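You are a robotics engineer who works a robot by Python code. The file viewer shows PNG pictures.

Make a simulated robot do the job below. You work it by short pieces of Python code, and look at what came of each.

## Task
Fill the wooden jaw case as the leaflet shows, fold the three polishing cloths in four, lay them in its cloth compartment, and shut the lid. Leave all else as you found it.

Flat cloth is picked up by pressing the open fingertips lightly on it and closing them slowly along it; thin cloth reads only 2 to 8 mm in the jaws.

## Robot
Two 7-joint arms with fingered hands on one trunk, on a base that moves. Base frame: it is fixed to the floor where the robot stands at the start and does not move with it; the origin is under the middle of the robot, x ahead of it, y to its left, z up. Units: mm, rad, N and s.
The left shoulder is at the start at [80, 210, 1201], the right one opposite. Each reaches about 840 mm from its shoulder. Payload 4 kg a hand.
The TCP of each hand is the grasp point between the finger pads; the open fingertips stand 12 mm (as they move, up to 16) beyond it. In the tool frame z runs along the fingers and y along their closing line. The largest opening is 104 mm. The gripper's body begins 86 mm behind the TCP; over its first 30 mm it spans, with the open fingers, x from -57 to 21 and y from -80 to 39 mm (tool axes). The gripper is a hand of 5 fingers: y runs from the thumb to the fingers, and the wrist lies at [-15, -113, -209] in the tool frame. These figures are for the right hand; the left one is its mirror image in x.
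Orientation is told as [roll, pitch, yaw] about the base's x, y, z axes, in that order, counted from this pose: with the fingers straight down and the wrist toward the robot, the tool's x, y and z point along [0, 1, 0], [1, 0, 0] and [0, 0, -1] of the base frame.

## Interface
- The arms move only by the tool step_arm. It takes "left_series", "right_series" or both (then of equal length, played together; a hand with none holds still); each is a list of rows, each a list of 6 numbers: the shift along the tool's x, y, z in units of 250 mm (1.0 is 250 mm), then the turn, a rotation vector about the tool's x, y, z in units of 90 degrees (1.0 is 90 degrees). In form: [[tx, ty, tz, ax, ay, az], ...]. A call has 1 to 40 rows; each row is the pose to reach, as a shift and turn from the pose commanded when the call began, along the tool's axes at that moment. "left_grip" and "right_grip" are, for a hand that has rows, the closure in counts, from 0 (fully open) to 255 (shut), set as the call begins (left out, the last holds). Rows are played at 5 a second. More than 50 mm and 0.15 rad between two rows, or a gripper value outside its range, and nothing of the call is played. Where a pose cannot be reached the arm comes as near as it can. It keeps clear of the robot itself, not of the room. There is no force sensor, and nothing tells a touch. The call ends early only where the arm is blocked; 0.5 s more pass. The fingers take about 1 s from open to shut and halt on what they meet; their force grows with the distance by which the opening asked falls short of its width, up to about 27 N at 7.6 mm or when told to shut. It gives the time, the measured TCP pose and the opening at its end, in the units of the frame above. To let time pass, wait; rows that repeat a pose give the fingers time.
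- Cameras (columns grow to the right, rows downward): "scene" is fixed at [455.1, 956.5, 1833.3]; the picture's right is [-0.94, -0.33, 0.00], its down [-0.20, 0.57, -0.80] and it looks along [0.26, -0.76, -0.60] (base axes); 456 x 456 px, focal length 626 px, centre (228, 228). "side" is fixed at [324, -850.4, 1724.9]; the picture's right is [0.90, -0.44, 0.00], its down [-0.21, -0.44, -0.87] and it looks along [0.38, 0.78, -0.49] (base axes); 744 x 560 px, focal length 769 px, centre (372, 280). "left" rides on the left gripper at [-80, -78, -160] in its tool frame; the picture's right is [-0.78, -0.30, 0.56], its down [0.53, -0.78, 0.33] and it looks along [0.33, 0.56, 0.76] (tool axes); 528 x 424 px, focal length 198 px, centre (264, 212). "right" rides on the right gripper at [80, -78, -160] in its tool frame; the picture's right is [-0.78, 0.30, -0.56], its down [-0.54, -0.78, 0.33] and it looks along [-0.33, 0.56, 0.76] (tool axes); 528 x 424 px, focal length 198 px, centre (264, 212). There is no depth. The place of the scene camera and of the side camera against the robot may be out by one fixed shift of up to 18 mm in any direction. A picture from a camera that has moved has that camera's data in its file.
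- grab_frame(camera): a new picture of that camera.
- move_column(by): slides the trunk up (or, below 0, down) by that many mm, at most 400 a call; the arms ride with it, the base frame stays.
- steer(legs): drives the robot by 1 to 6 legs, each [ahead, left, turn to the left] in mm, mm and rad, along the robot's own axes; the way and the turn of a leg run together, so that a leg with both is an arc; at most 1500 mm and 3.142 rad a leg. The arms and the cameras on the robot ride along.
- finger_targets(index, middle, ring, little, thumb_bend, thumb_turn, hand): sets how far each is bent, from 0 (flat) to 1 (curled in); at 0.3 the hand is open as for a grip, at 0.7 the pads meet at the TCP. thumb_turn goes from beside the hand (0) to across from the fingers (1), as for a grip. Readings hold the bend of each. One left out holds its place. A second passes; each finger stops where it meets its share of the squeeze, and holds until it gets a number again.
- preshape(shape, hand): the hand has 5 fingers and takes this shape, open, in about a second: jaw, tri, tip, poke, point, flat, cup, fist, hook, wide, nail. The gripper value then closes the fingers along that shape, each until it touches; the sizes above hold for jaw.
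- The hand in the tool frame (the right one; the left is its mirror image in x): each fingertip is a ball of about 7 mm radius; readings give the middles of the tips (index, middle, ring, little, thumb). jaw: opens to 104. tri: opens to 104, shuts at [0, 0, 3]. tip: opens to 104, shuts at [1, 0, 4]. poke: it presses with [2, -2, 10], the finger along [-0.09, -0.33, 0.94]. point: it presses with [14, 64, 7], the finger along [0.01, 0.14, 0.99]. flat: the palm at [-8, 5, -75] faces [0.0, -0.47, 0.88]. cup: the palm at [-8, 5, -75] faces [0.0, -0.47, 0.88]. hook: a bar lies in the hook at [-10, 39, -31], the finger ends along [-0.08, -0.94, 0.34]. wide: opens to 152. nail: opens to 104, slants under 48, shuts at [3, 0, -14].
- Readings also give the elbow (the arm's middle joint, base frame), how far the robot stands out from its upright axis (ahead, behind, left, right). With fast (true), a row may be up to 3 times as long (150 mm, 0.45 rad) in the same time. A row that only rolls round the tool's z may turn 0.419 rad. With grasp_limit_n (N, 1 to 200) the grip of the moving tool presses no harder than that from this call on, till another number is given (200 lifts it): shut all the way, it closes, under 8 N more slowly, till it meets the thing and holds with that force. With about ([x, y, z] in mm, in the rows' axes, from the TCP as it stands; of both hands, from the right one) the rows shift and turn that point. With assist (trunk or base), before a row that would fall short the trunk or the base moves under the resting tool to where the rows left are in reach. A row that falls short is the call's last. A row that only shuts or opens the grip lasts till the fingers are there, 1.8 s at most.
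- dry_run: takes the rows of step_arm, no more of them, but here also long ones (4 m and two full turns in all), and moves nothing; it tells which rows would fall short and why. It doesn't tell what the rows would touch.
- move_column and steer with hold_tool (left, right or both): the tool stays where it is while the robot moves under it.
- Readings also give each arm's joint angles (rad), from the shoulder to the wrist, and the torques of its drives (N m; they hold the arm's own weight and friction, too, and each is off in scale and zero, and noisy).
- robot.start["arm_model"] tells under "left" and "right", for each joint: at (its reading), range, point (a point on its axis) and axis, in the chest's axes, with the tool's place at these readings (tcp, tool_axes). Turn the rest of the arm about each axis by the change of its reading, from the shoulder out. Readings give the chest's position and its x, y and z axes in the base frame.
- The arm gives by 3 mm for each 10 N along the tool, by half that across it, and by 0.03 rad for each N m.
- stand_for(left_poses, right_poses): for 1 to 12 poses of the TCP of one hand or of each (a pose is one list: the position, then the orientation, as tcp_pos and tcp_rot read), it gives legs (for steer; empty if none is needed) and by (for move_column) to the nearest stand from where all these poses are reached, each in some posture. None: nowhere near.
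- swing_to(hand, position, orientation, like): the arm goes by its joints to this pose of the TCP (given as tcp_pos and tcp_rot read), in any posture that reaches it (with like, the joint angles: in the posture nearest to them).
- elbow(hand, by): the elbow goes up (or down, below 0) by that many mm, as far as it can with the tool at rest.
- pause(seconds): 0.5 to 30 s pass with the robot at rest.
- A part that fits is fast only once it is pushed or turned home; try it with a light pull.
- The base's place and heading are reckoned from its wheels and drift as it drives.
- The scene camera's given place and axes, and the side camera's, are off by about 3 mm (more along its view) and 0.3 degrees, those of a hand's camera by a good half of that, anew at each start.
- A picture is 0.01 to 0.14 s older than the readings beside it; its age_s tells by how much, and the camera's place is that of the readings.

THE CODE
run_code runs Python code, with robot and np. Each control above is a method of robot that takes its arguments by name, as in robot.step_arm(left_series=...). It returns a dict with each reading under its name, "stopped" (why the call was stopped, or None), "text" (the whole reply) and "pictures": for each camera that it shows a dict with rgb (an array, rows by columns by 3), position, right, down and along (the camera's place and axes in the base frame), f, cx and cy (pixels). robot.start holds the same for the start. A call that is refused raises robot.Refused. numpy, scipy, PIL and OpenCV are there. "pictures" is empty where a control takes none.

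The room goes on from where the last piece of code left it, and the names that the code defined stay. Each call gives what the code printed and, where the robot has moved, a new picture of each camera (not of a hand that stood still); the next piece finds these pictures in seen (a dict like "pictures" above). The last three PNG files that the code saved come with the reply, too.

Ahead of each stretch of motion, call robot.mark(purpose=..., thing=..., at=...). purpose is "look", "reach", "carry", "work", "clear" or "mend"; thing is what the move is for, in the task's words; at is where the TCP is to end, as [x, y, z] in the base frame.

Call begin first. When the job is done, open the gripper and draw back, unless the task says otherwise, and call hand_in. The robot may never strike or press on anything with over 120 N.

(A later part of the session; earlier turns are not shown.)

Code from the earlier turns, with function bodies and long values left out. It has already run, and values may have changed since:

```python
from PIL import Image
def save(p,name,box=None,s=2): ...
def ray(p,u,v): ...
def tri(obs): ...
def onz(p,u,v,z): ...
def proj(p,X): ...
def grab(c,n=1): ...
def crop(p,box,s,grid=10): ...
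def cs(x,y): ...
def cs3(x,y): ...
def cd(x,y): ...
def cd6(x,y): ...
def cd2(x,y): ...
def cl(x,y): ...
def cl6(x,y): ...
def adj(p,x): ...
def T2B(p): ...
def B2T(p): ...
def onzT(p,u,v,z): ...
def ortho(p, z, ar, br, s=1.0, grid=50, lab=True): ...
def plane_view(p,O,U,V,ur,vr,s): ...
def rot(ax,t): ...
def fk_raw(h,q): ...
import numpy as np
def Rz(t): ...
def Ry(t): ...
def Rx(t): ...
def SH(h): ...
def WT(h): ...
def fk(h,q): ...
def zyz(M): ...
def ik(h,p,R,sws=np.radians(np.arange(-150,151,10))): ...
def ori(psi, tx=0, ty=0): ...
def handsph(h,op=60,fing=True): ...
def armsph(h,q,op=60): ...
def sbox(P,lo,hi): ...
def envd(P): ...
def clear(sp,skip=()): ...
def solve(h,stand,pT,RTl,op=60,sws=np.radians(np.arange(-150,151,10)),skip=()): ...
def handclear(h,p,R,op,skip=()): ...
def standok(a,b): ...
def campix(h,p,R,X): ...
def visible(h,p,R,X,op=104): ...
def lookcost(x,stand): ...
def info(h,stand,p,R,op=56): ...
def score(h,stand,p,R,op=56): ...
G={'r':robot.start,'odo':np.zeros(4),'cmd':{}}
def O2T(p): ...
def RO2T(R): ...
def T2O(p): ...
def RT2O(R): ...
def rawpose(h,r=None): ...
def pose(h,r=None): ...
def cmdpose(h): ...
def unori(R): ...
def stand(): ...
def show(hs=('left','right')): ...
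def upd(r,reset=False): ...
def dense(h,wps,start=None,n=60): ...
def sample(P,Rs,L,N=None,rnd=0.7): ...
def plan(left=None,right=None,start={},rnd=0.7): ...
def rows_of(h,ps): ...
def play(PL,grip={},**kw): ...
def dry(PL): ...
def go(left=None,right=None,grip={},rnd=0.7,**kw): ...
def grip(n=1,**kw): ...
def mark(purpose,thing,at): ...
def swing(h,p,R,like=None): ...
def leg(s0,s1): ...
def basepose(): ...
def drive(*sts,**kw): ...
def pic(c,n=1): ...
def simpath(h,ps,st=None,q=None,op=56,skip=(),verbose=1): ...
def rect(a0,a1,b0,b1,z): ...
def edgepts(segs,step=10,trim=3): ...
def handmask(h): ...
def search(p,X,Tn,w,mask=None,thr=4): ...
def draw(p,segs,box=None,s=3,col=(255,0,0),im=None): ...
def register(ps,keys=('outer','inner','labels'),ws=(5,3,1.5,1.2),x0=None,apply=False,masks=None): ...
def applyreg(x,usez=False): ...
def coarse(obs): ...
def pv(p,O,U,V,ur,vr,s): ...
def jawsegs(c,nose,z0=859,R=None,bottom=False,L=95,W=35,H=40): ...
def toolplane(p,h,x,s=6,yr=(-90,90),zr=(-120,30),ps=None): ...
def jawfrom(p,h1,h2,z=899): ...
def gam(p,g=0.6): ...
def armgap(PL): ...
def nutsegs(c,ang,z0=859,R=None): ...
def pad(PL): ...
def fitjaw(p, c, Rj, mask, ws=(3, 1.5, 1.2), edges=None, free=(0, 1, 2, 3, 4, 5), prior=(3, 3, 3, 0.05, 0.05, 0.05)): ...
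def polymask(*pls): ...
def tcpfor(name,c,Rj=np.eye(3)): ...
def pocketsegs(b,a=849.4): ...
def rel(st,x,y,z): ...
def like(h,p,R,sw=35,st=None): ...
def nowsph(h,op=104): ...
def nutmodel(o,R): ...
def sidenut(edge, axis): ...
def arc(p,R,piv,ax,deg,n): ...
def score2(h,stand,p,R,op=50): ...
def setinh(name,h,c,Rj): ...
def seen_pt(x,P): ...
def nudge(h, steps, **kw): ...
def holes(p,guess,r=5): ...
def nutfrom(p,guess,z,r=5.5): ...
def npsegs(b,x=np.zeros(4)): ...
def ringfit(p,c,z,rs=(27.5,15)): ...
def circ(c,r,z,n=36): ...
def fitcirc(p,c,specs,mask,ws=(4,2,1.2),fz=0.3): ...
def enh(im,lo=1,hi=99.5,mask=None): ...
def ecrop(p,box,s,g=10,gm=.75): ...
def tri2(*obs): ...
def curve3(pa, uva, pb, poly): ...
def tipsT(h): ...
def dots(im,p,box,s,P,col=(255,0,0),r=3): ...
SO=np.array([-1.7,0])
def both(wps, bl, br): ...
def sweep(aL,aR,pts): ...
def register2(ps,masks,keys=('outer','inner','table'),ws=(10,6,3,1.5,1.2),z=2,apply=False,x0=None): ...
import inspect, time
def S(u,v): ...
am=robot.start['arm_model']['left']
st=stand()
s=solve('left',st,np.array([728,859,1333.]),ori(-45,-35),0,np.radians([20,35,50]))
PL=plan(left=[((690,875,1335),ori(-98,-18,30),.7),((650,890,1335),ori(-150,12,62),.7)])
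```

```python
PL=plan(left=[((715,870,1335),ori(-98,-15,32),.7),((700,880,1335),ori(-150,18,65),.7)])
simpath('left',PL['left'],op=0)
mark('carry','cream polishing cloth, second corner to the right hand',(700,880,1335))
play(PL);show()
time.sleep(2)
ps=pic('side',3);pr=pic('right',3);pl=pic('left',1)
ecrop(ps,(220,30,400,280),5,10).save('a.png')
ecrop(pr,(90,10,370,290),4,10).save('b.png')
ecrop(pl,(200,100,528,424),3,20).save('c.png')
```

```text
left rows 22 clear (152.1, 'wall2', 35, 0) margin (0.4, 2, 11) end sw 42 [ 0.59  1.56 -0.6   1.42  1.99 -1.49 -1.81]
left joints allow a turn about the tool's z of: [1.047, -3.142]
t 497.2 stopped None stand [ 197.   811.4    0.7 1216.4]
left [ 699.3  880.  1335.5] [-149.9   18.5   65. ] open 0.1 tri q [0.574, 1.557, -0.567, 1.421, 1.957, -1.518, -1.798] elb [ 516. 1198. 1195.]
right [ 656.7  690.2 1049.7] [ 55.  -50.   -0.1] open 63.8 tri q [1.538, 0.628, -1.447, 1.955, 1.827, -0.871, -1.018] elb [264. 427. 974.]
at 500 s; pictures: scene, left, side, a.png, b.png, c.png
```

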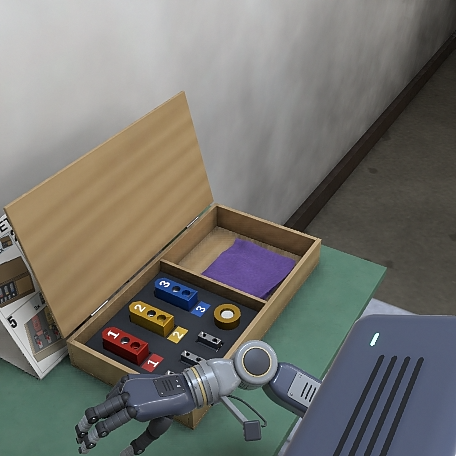

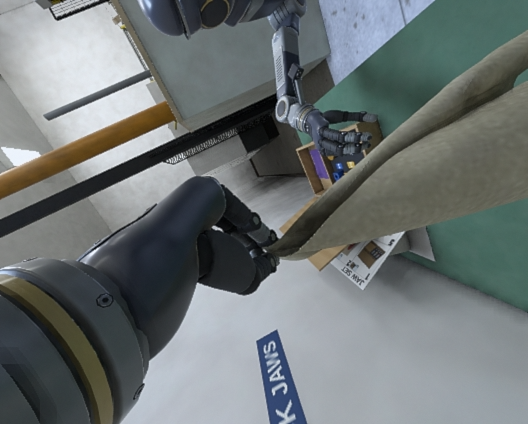

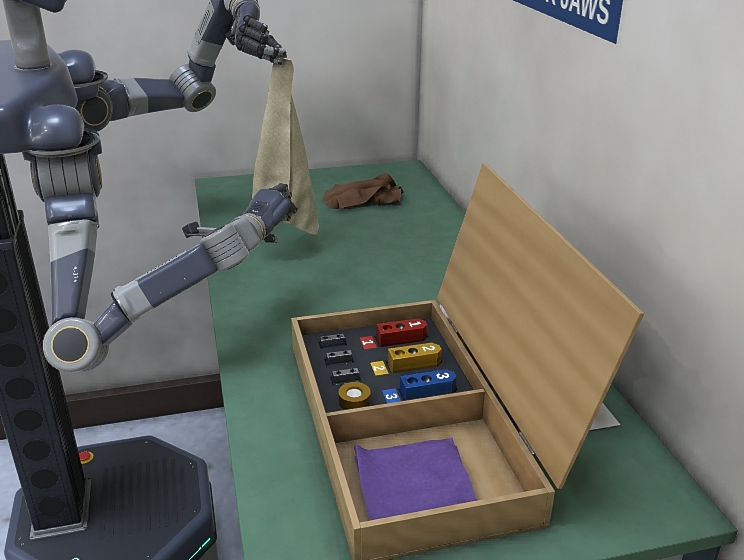

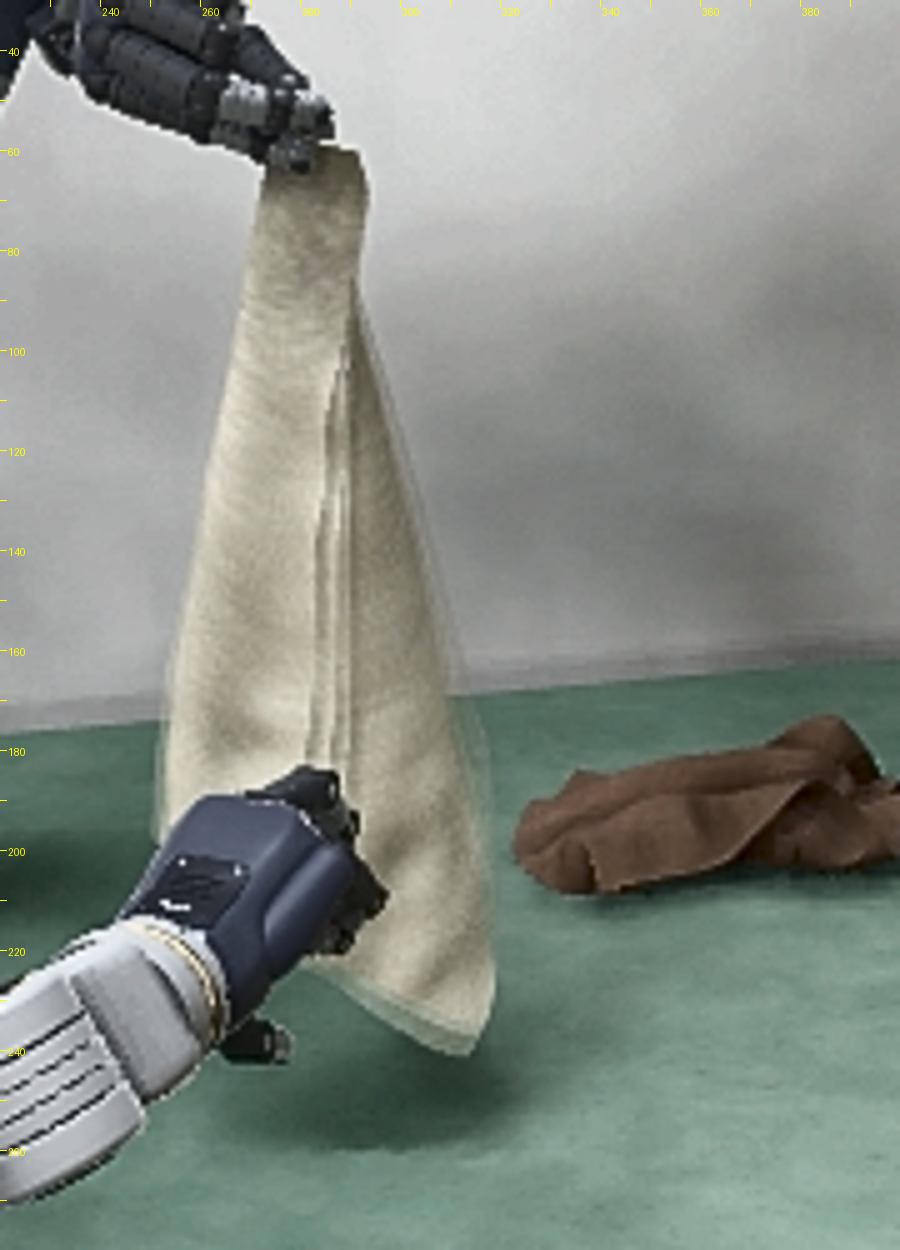

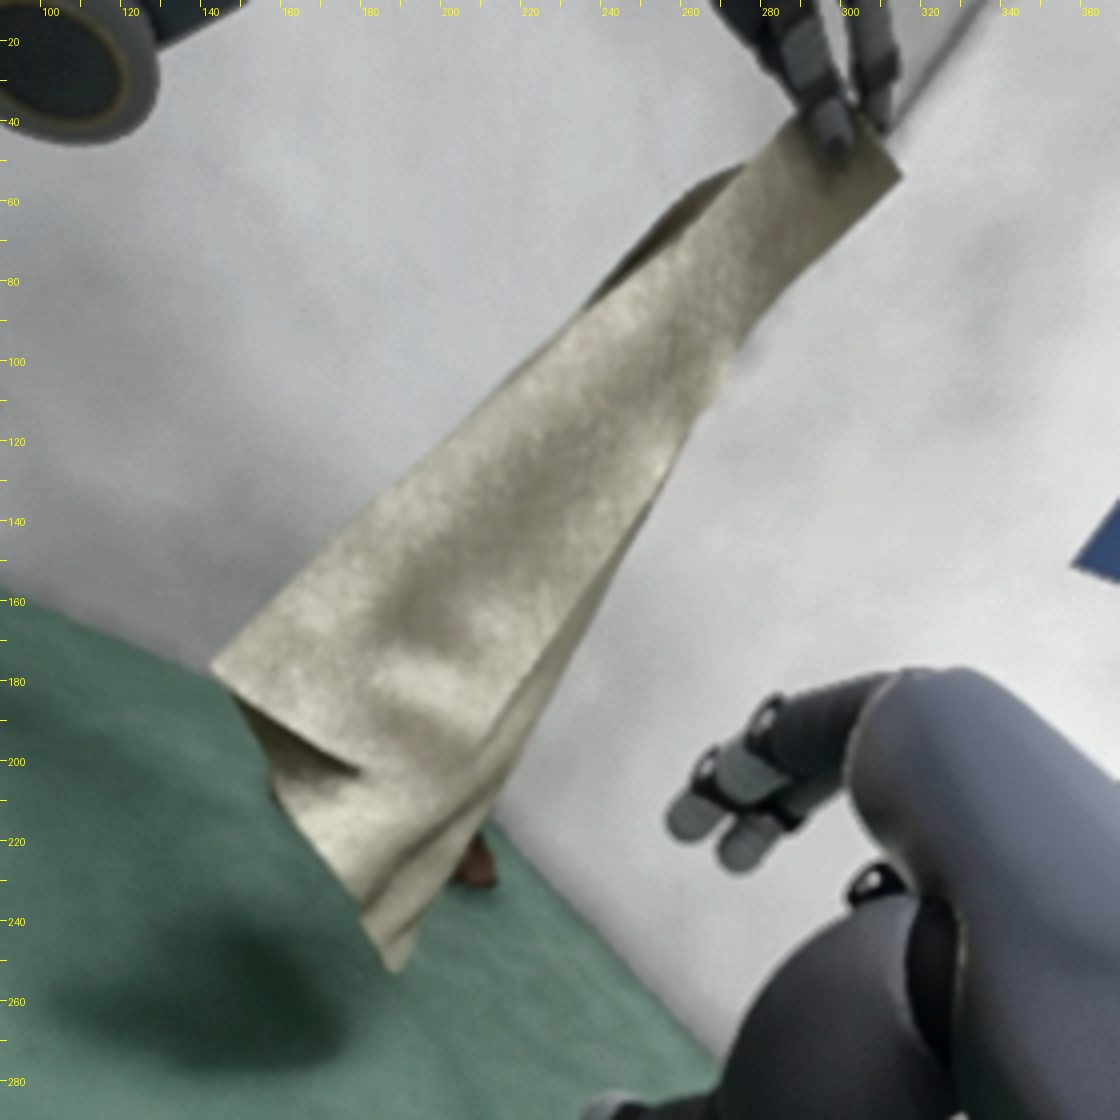

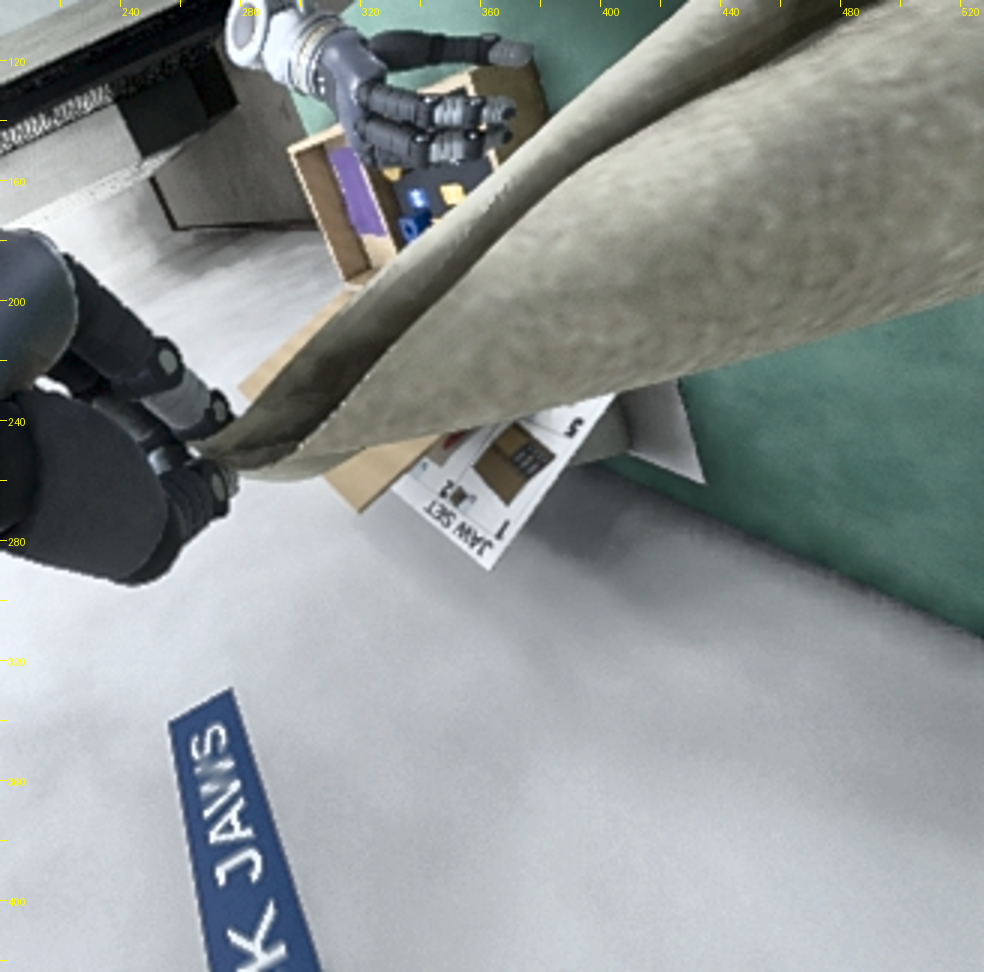

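```python
time.sleep(3)
ps=pic('side',3);pr=pic('right',4);pl=pic('left',1)
ecrop(ps,(230,40,350,260),6,10).save('a.png')
ecrop(pr,(110,20,340,270),5,10).save('b.png')
ecrop(pr,(125,150,245,265),10,10).save('c.png')
```

```text
at 500 s; pictures: a.png, b.png, c.png
```

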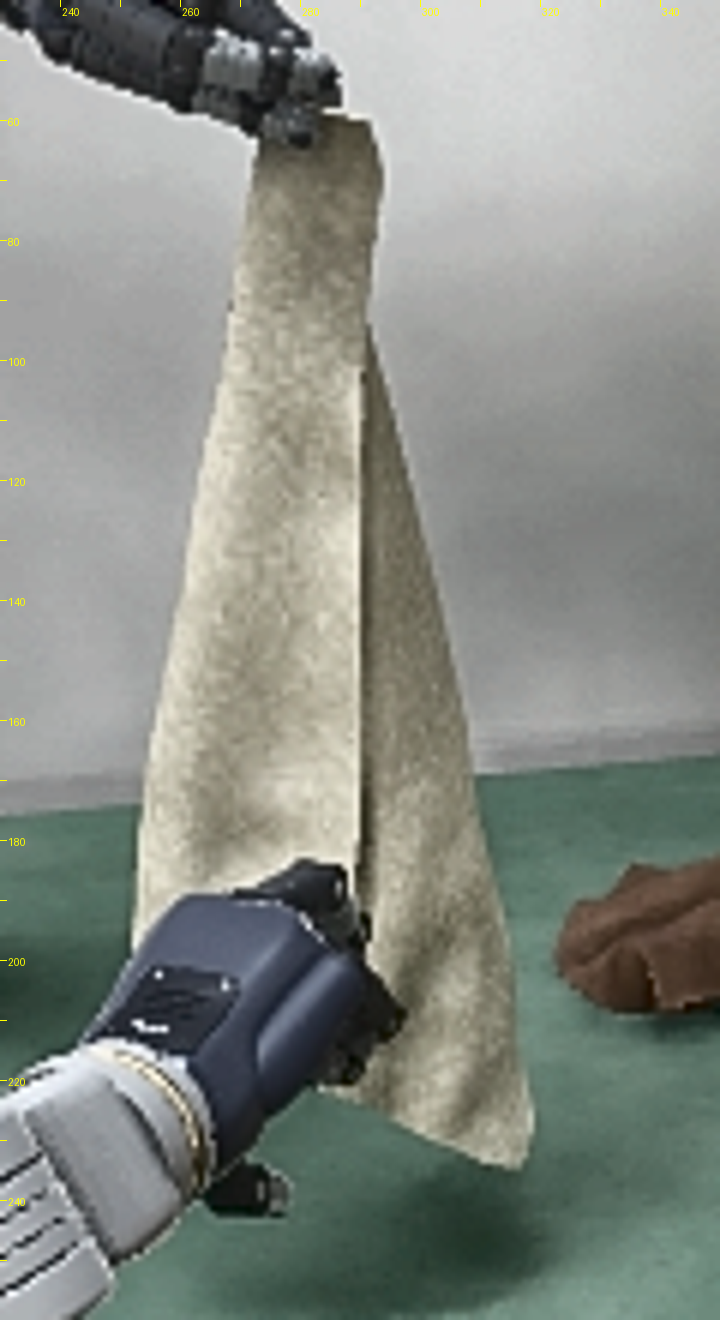

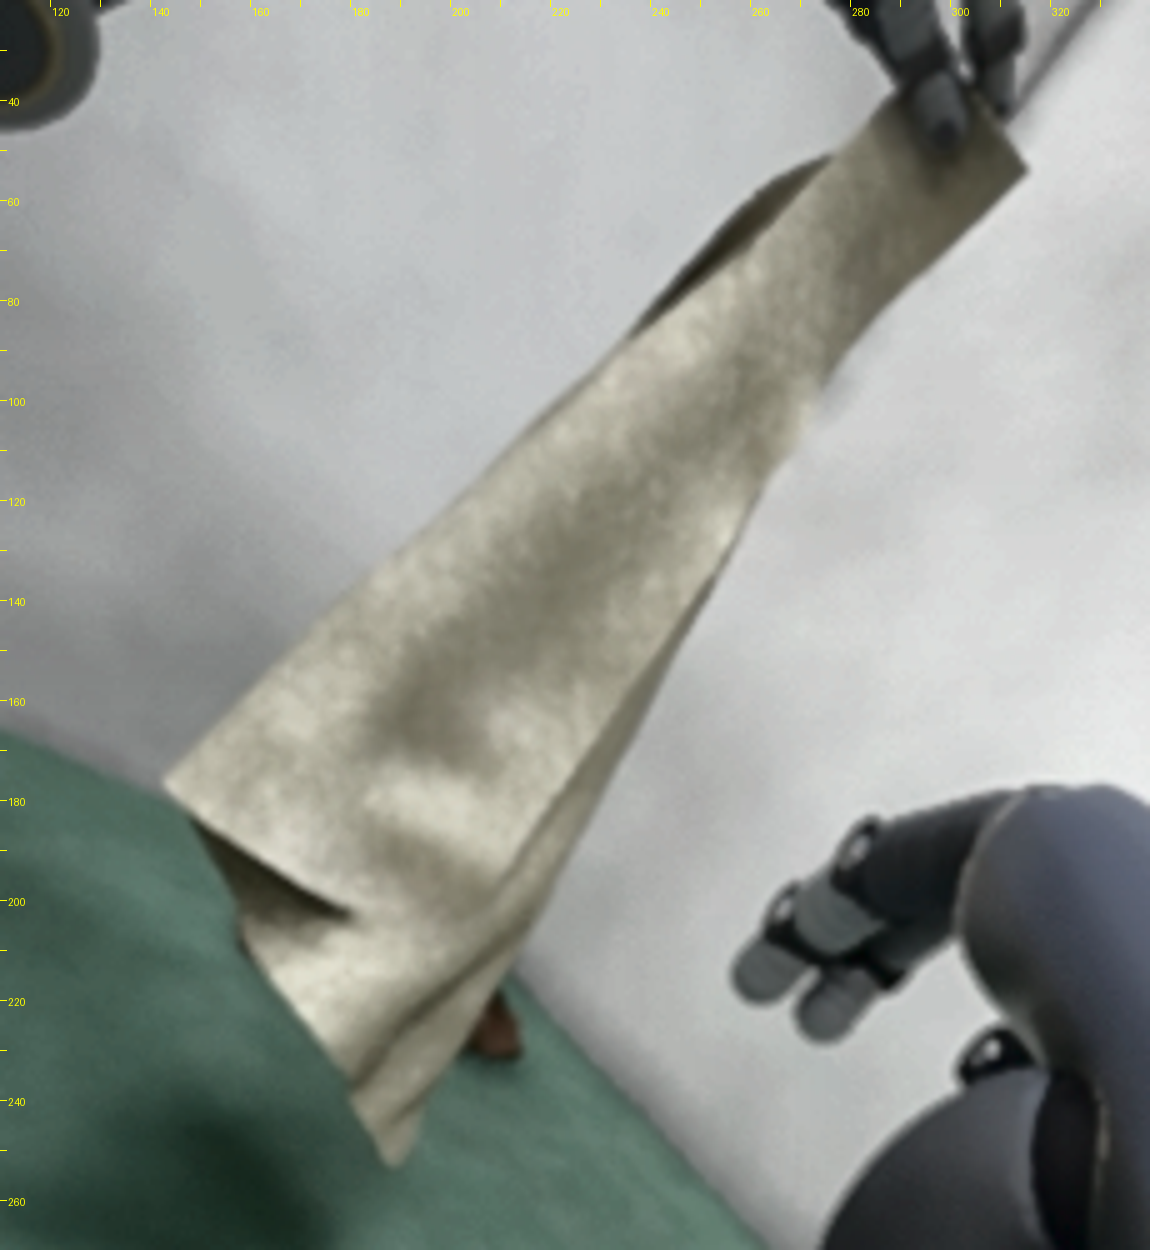

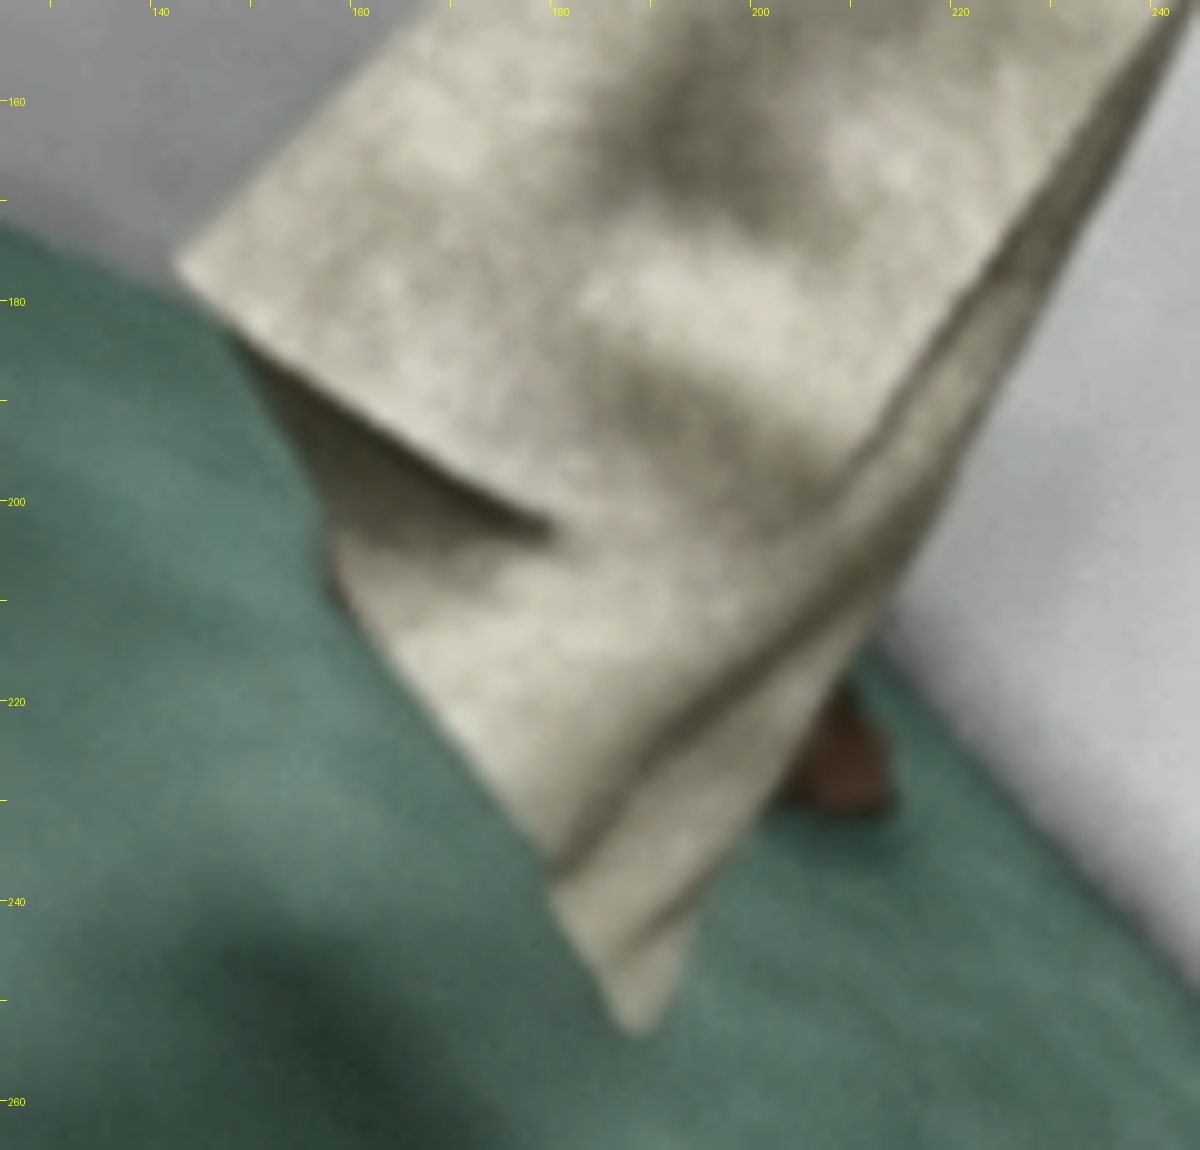

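```python
def S(u,v): return (ps,u+SO[0],v+SO[1])
def ray_u(p,u,v,us):
    d=np.array(p['along'])+(u-p['cx'])/p['f']*np.array(p['right'])+(v-p['cy'])/p['f']*np.array(p['down']);d/=np.linalg.norm(d)
    t=np.linspace(150,700,1101);X=np.array(p['position'])+t[:,None]*d;uv=proj(ps,X);i=np.argmin(abs(uv[:,0]-(us+SO[0])));return B2T(X[i]).round(0),uv[i].round(0),t[i]
for u,v,us in [(315,54,291.5),(285,83,293),(270,105,291),(255,128,290),(236,156,290),(220,180,290),(208,198,289.5),(195,218,289.5),(181,237,289.5)]:print((u,v),ray_u(pr,u,v,us))
tri2((pr,189,253),S(317,234))
print(ray_u(pr,142,176,252))
print(B2T(np.array(pr['position'])).round(0),B2T(np.array(ps['position'])).round(0))
```

```text
(315, 54) (array([ 719.,  860., 1330.]), array([290.,  61.]), np.float64(422.0))
(285, 83) (array([ 724.,  885., 1274.]), array([291.,  84.]), np.float64(413.5))
(270, 105) (array([ 715.,  874., 1224.]), array([289., 109.]), np.float64(380.5))
(255, 128) (array([ 709.,  864., 1176.]), array([288., 132.]), np.float64(356.0))
(236, 156) (array([ 706.,  859., 1120.]), array([288., 157.]), np.float64(340.5))
(220, 180) (array([ 702.,  853., 1073.]), array([288., 178.]), np.float64(334.0))
(208, 198) (array([ 699.,  847., 1038.]), array([288., 193.]), np.float64(331.0))
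(195, 218) (array([ 696.,  842., 1001.]), array([288., 209.]), np.float64(333.5))
(181, 237) (array([694., 841., 963.]), array([288., 224.]), np.float64(344.0))
[762.8 877.  914.2] miss [0.1, 0.1]
(array([ 617.,  890., 1016.]), array([250., 198.]), np.float64(330.0))
[ 491.  595. 1093.] [ 490. -761. 1718.]
at 500 s; pictures: none, as the robot has not moved
```

```python
G['cmd'].pop('right',None)
PL=plan(right=[((720,725,1045),ori(50,-22,38),.7),((752,780,1040),ori(45,0,70),.6)])
print(len(PL['right']),armgap(PL));simpath('right',PL['right'],op=50)
mark('reach','cream polishing cloth, second corner',(690,848,1030))
play(PL,{'right':132});show()
time.sleep(1)
ps=pic('side',3);pr=pic('right',4)
ecrop(ps,(230,140,350,260),9,10).save('a.png')
Image.fromarray(gam(pr,.75)['rgb']).resize((1056,848),Image.BICUBIC).save('b.png')
```

```text
18 [256, 255, 254, 253, 250, 249, 249, 250, 253, 250, 247, 246, 245, 247, 249, 254, 258, 260]
right rows 18 clear (123.3, 'case', 28, 17) margin (0.37, 1, 0) end sw 66 [ 0.44  1.22 -1.25  0.7   2.41 -1.43 -0.25]
right joints allow a turn about the tool's z of: [1.745, -0.524]
t 504.4 stopped None stand [ 197.9  812.9    0.7 1220. ]
left [ 699.2  880.3 1335.5] [-149.7   18.3   65. ] open 0.1 tri q [0.578, 1.55, -0.569, 1.431, 1.957, -1.515, -1.794] elb [ 516. 1198. 1198.]
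right [ 751.6  780.  1041.4] [45.2  0.  70.2] open 49.4 tri q [0.435, 1.203, -1.197, 0.709, 2.354, -1.445, -0.236] elb [ 524.  474. 1106.]
at 506 s; pictures: scene, right, side, a.png, b.png
```

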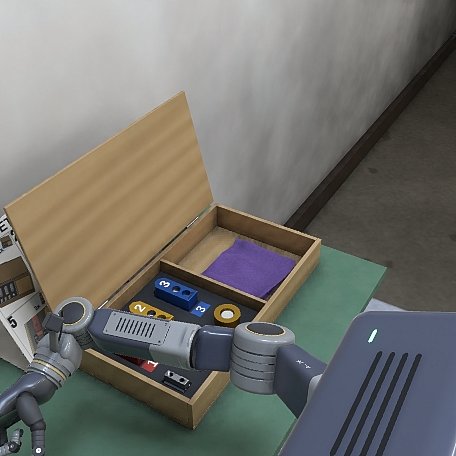

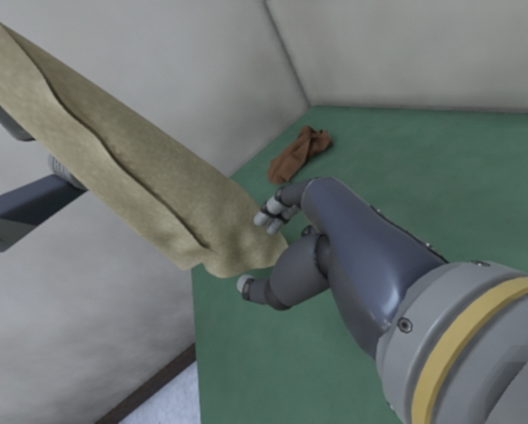

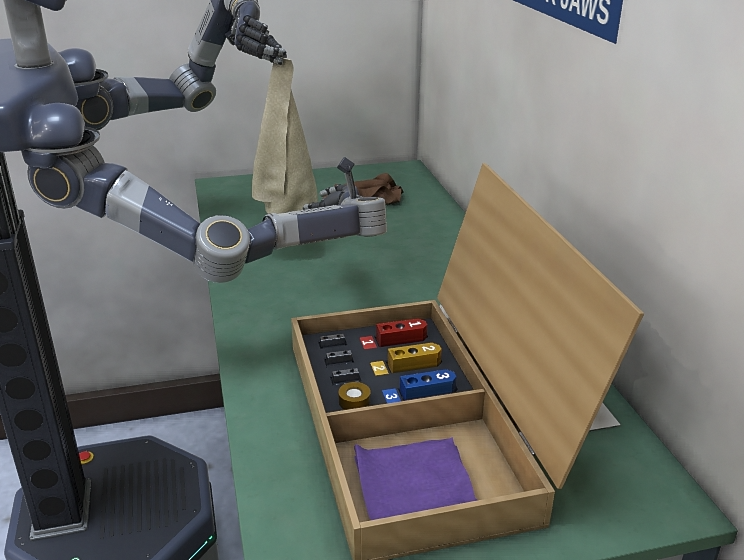

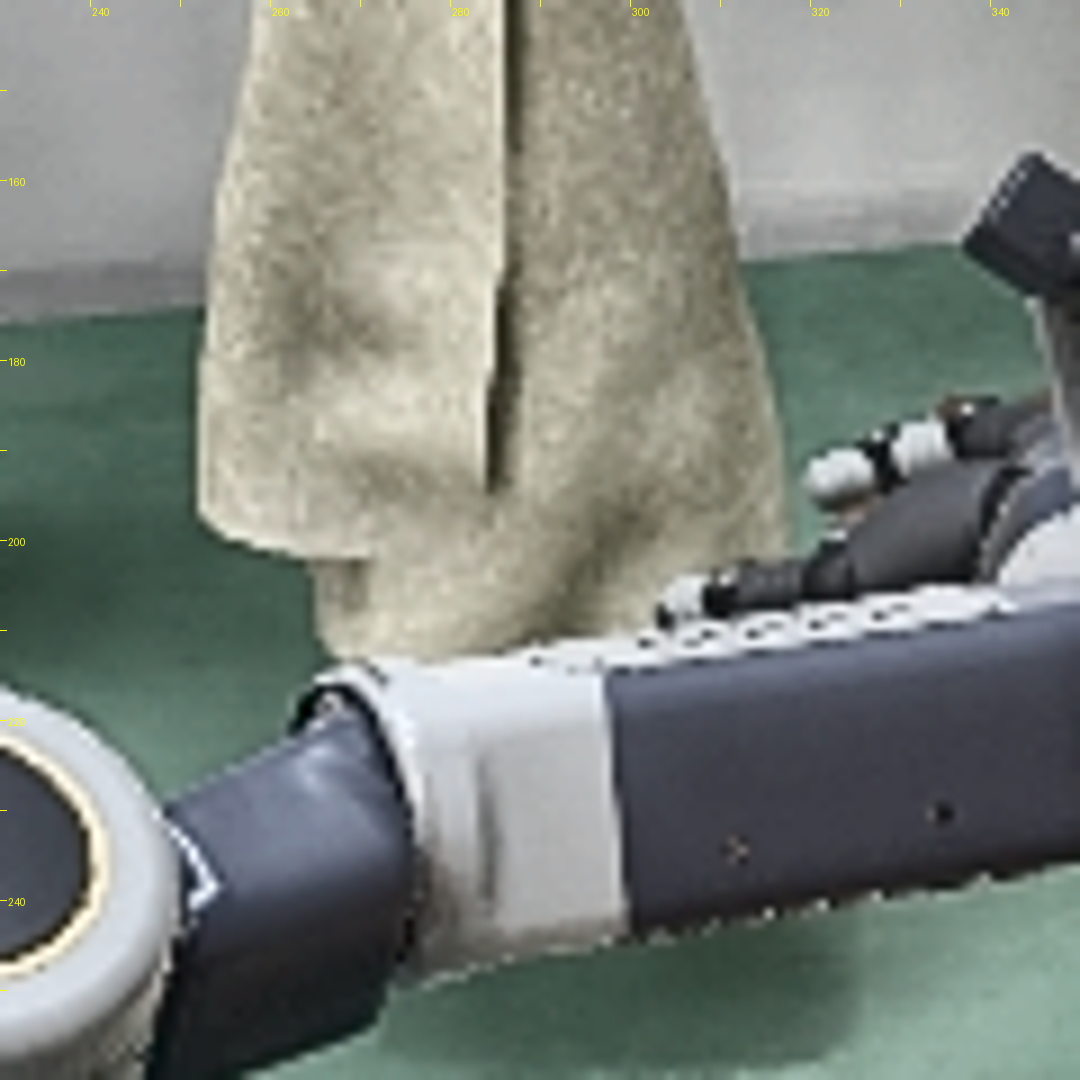

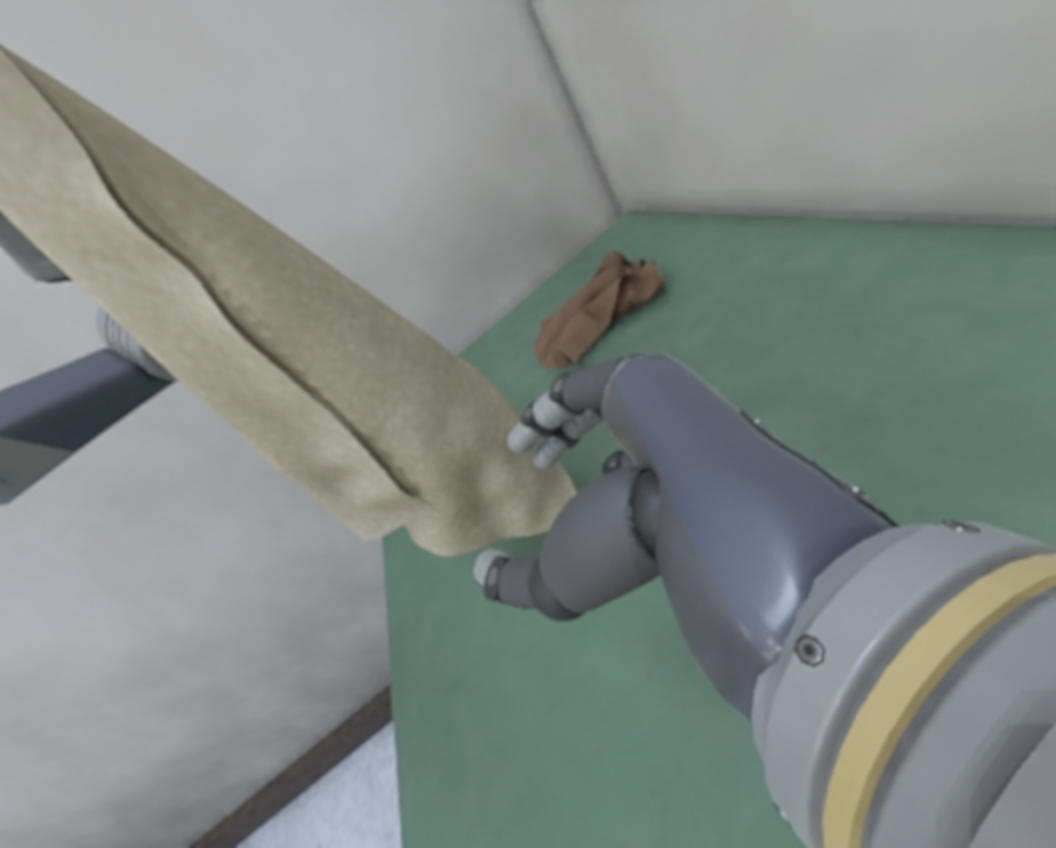

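```python
pr0=pr
ps=pic('side',4);pr=pic('right',4);pl=pic('left',2)
ecrop(pr,(110,150,300,300),7,10).save('a.png')
ecrop(ps,(240,150,330,220),13,10).save('b.png')
ecrop(pl,(260,0,528,270),4,20).save('c.png')
def S(u,v): return (ps,u+SO[0],v+SO[1])
tri2((pr,208,248),S(284.3,194.5))
for u,v,us in [(195,238,284.2),(165,203,285.3),(140,183,286),(120,165,286),(100,141,286.3)]:print((u,v),ray_u(pr,u,v,us))
tri2((pr,184,269),S(252.5,197))
tri2((pr,203,263),S(268,202))
print(tipsT('right').round(0))
```

```text
[ 687.7  855.  1032.2] miss [0.5, 0.5]
(195, 238) (array([ 688.,  855., 1055.]), array([282., 185.]), np.float64(263.0))
(165, 203) (array([ 696.,  867., 1108.]), array([284., 161.]), np.float64(253.0))
(140, 183) (array([ 698.,  862., 1141.]), array([284., 147.]), np.float64(241.0))
(120, 165) (array([ 700.,  863., 1164.]), array([284., 137.]), np.float64(240.0))
(100, 141) (array([ 703.,  872., 1188.]), array([285., 125.]), np.float64(247.5))
[ 620.4  892.9 1012. ] miss [5.4, 5.4]
[ 653.2  878.9 1004.8] miss [2.9, 2.9]
[[ 770.  807. 1049.]
 [ 773.  803. 1032.]
 [ 789.  733. 1036.]
 [ 796.  725. 1028.]
 [ 727.  759. 1040.]]
at 506 s; pictures: a.png, b.png, c.png
```

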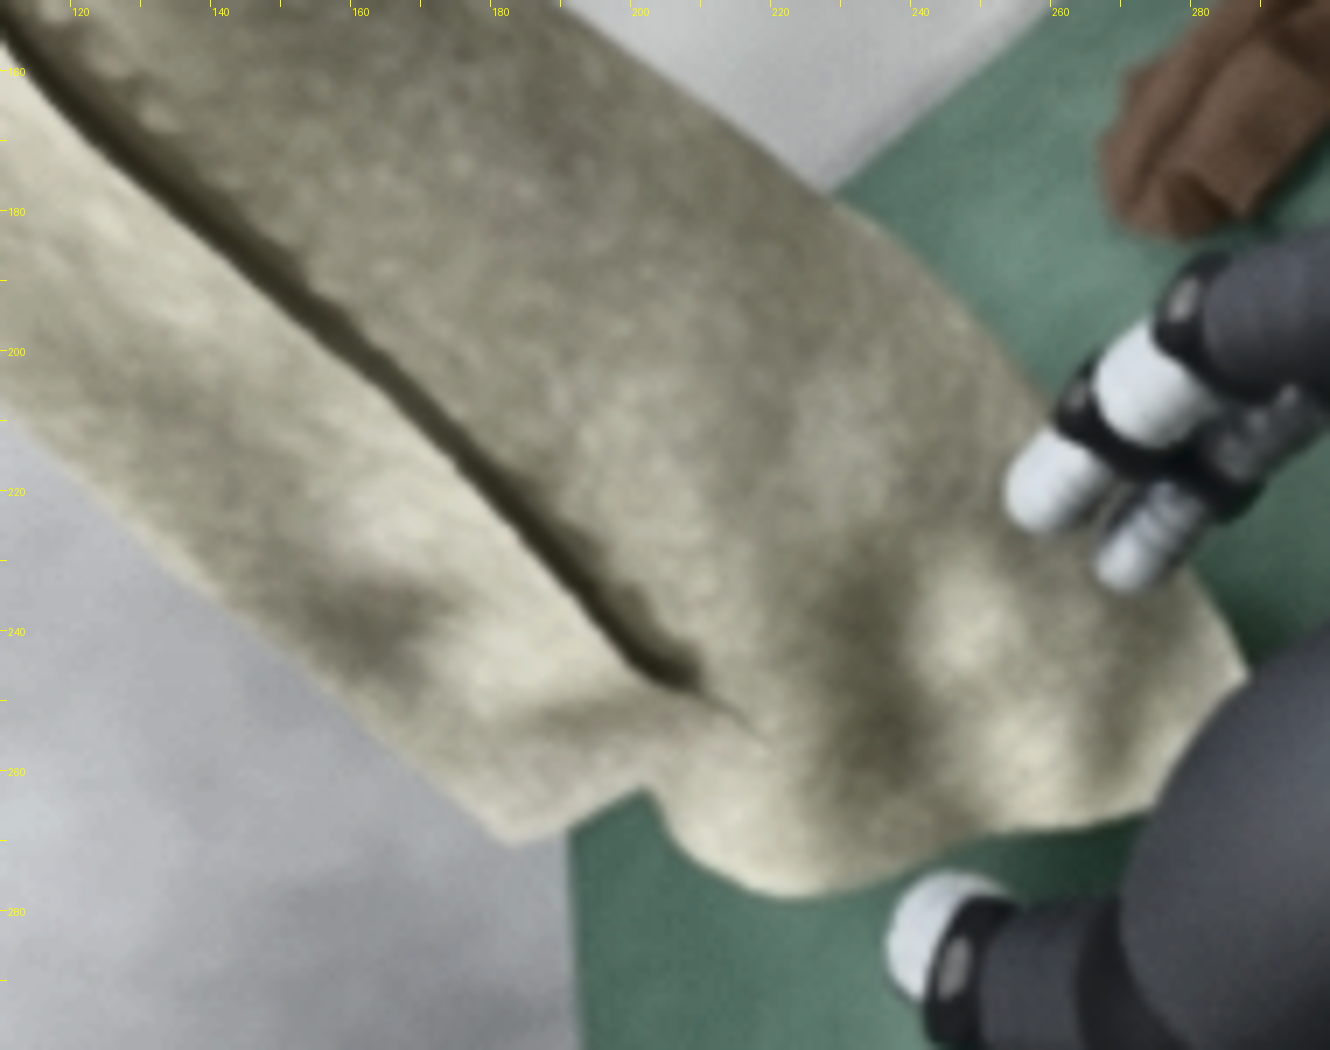

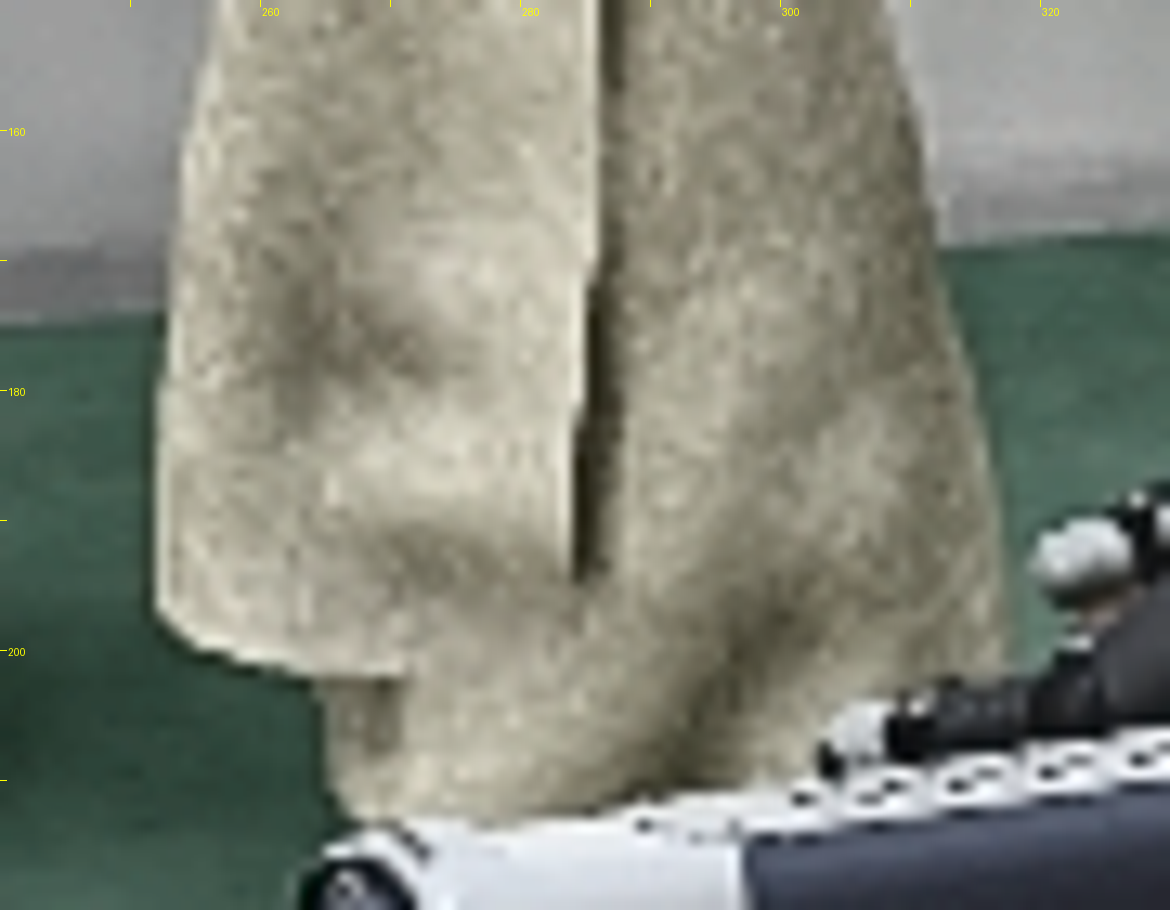

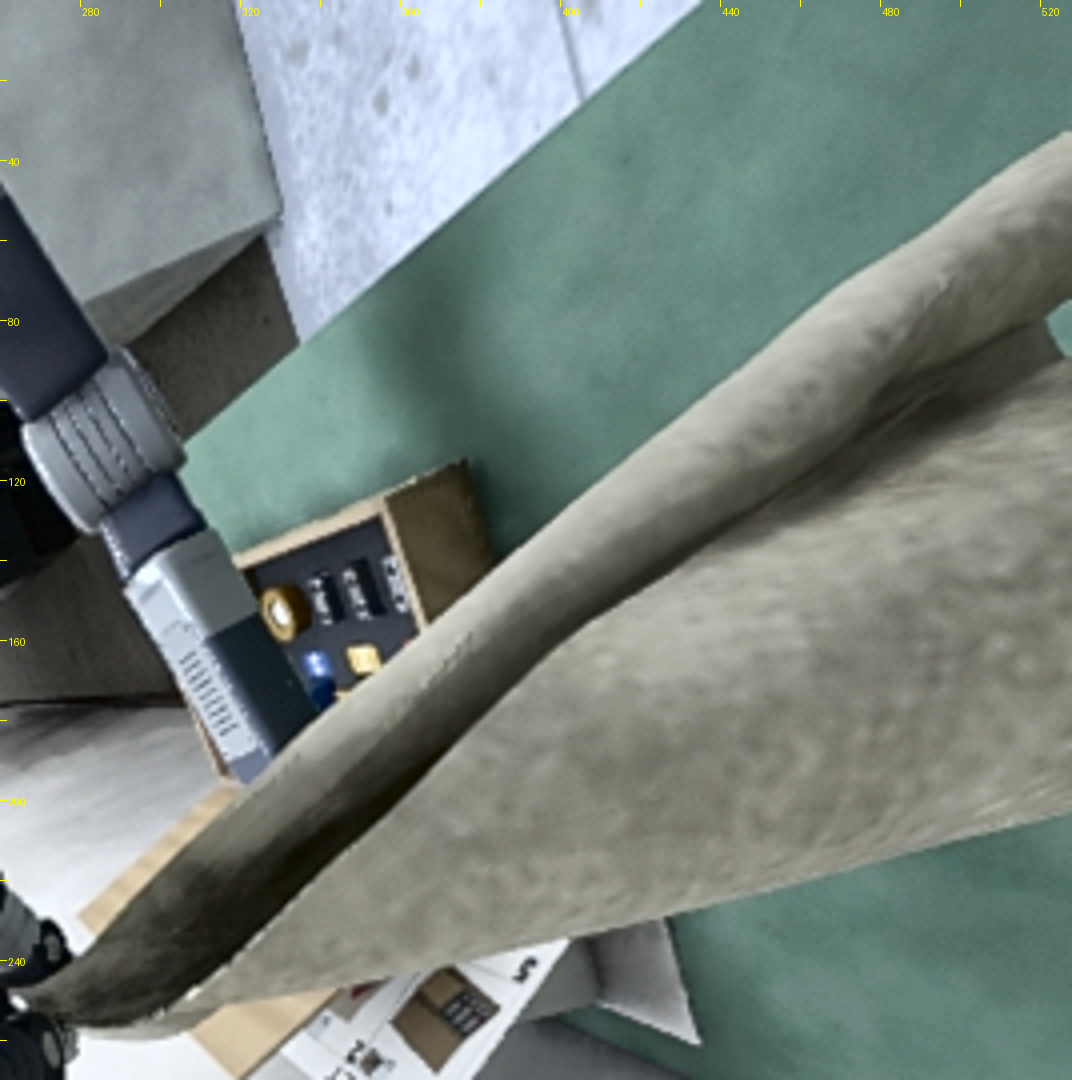

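```python
R=ori(55,0,70)
PL=plan(right=[((712,824,1030),R,.35),((694,866,1028),R,.2)])
simpath('right',PL['right'],op=80)
play(PL,{'right':60});show();print(tipsT('right').round(0))
time.sleep(1.5)
ps=pic('side',3);pr=pic('right',4)
ecrop(pr,(130,120,340,330),6,10).save('a.png')
ecrop(ps,(230,130,350,230),10,10).save('b.png')
```

```text
right rows 11 clear (124.2, 'case', 28, 0) margin (0.51, 5, 1) end sw 63 [ 0.31  1.15 -1.23  0.82  2.34 -1.38 -0.22]
right joints allow a turn about the tool's z of: [1.92, -0.698]
t 508.0 stopped None stand [ 197.9  813.2    0.7 1220.3]
left [ 699.8  881.1 1334.5] [-149.8   18.3   65. ] open 0.1 tri q [0.578, 1.55, -0.569, 1.431, 1.955, -1.515, -1.794] elb [ 516. 1198. 1198.]
right [ 693.   866.9 1028.4] [55.7 -0.7 70.1] open 80.8 tri q [0.309, 1.145, -1.216, 0.833, 2.325, -1.379, -0.213] elb [ 531.  508. 1090.]
[[ 715.  910. 1036.]
 [ 719.  906. 1020.]
 [ 738.  827. 1023.]
 [ 746.  820. 1015.]
 [ 664.  830. 1027.]]
at 512 s; pictures: scene, right, side, a.png, b.png
```

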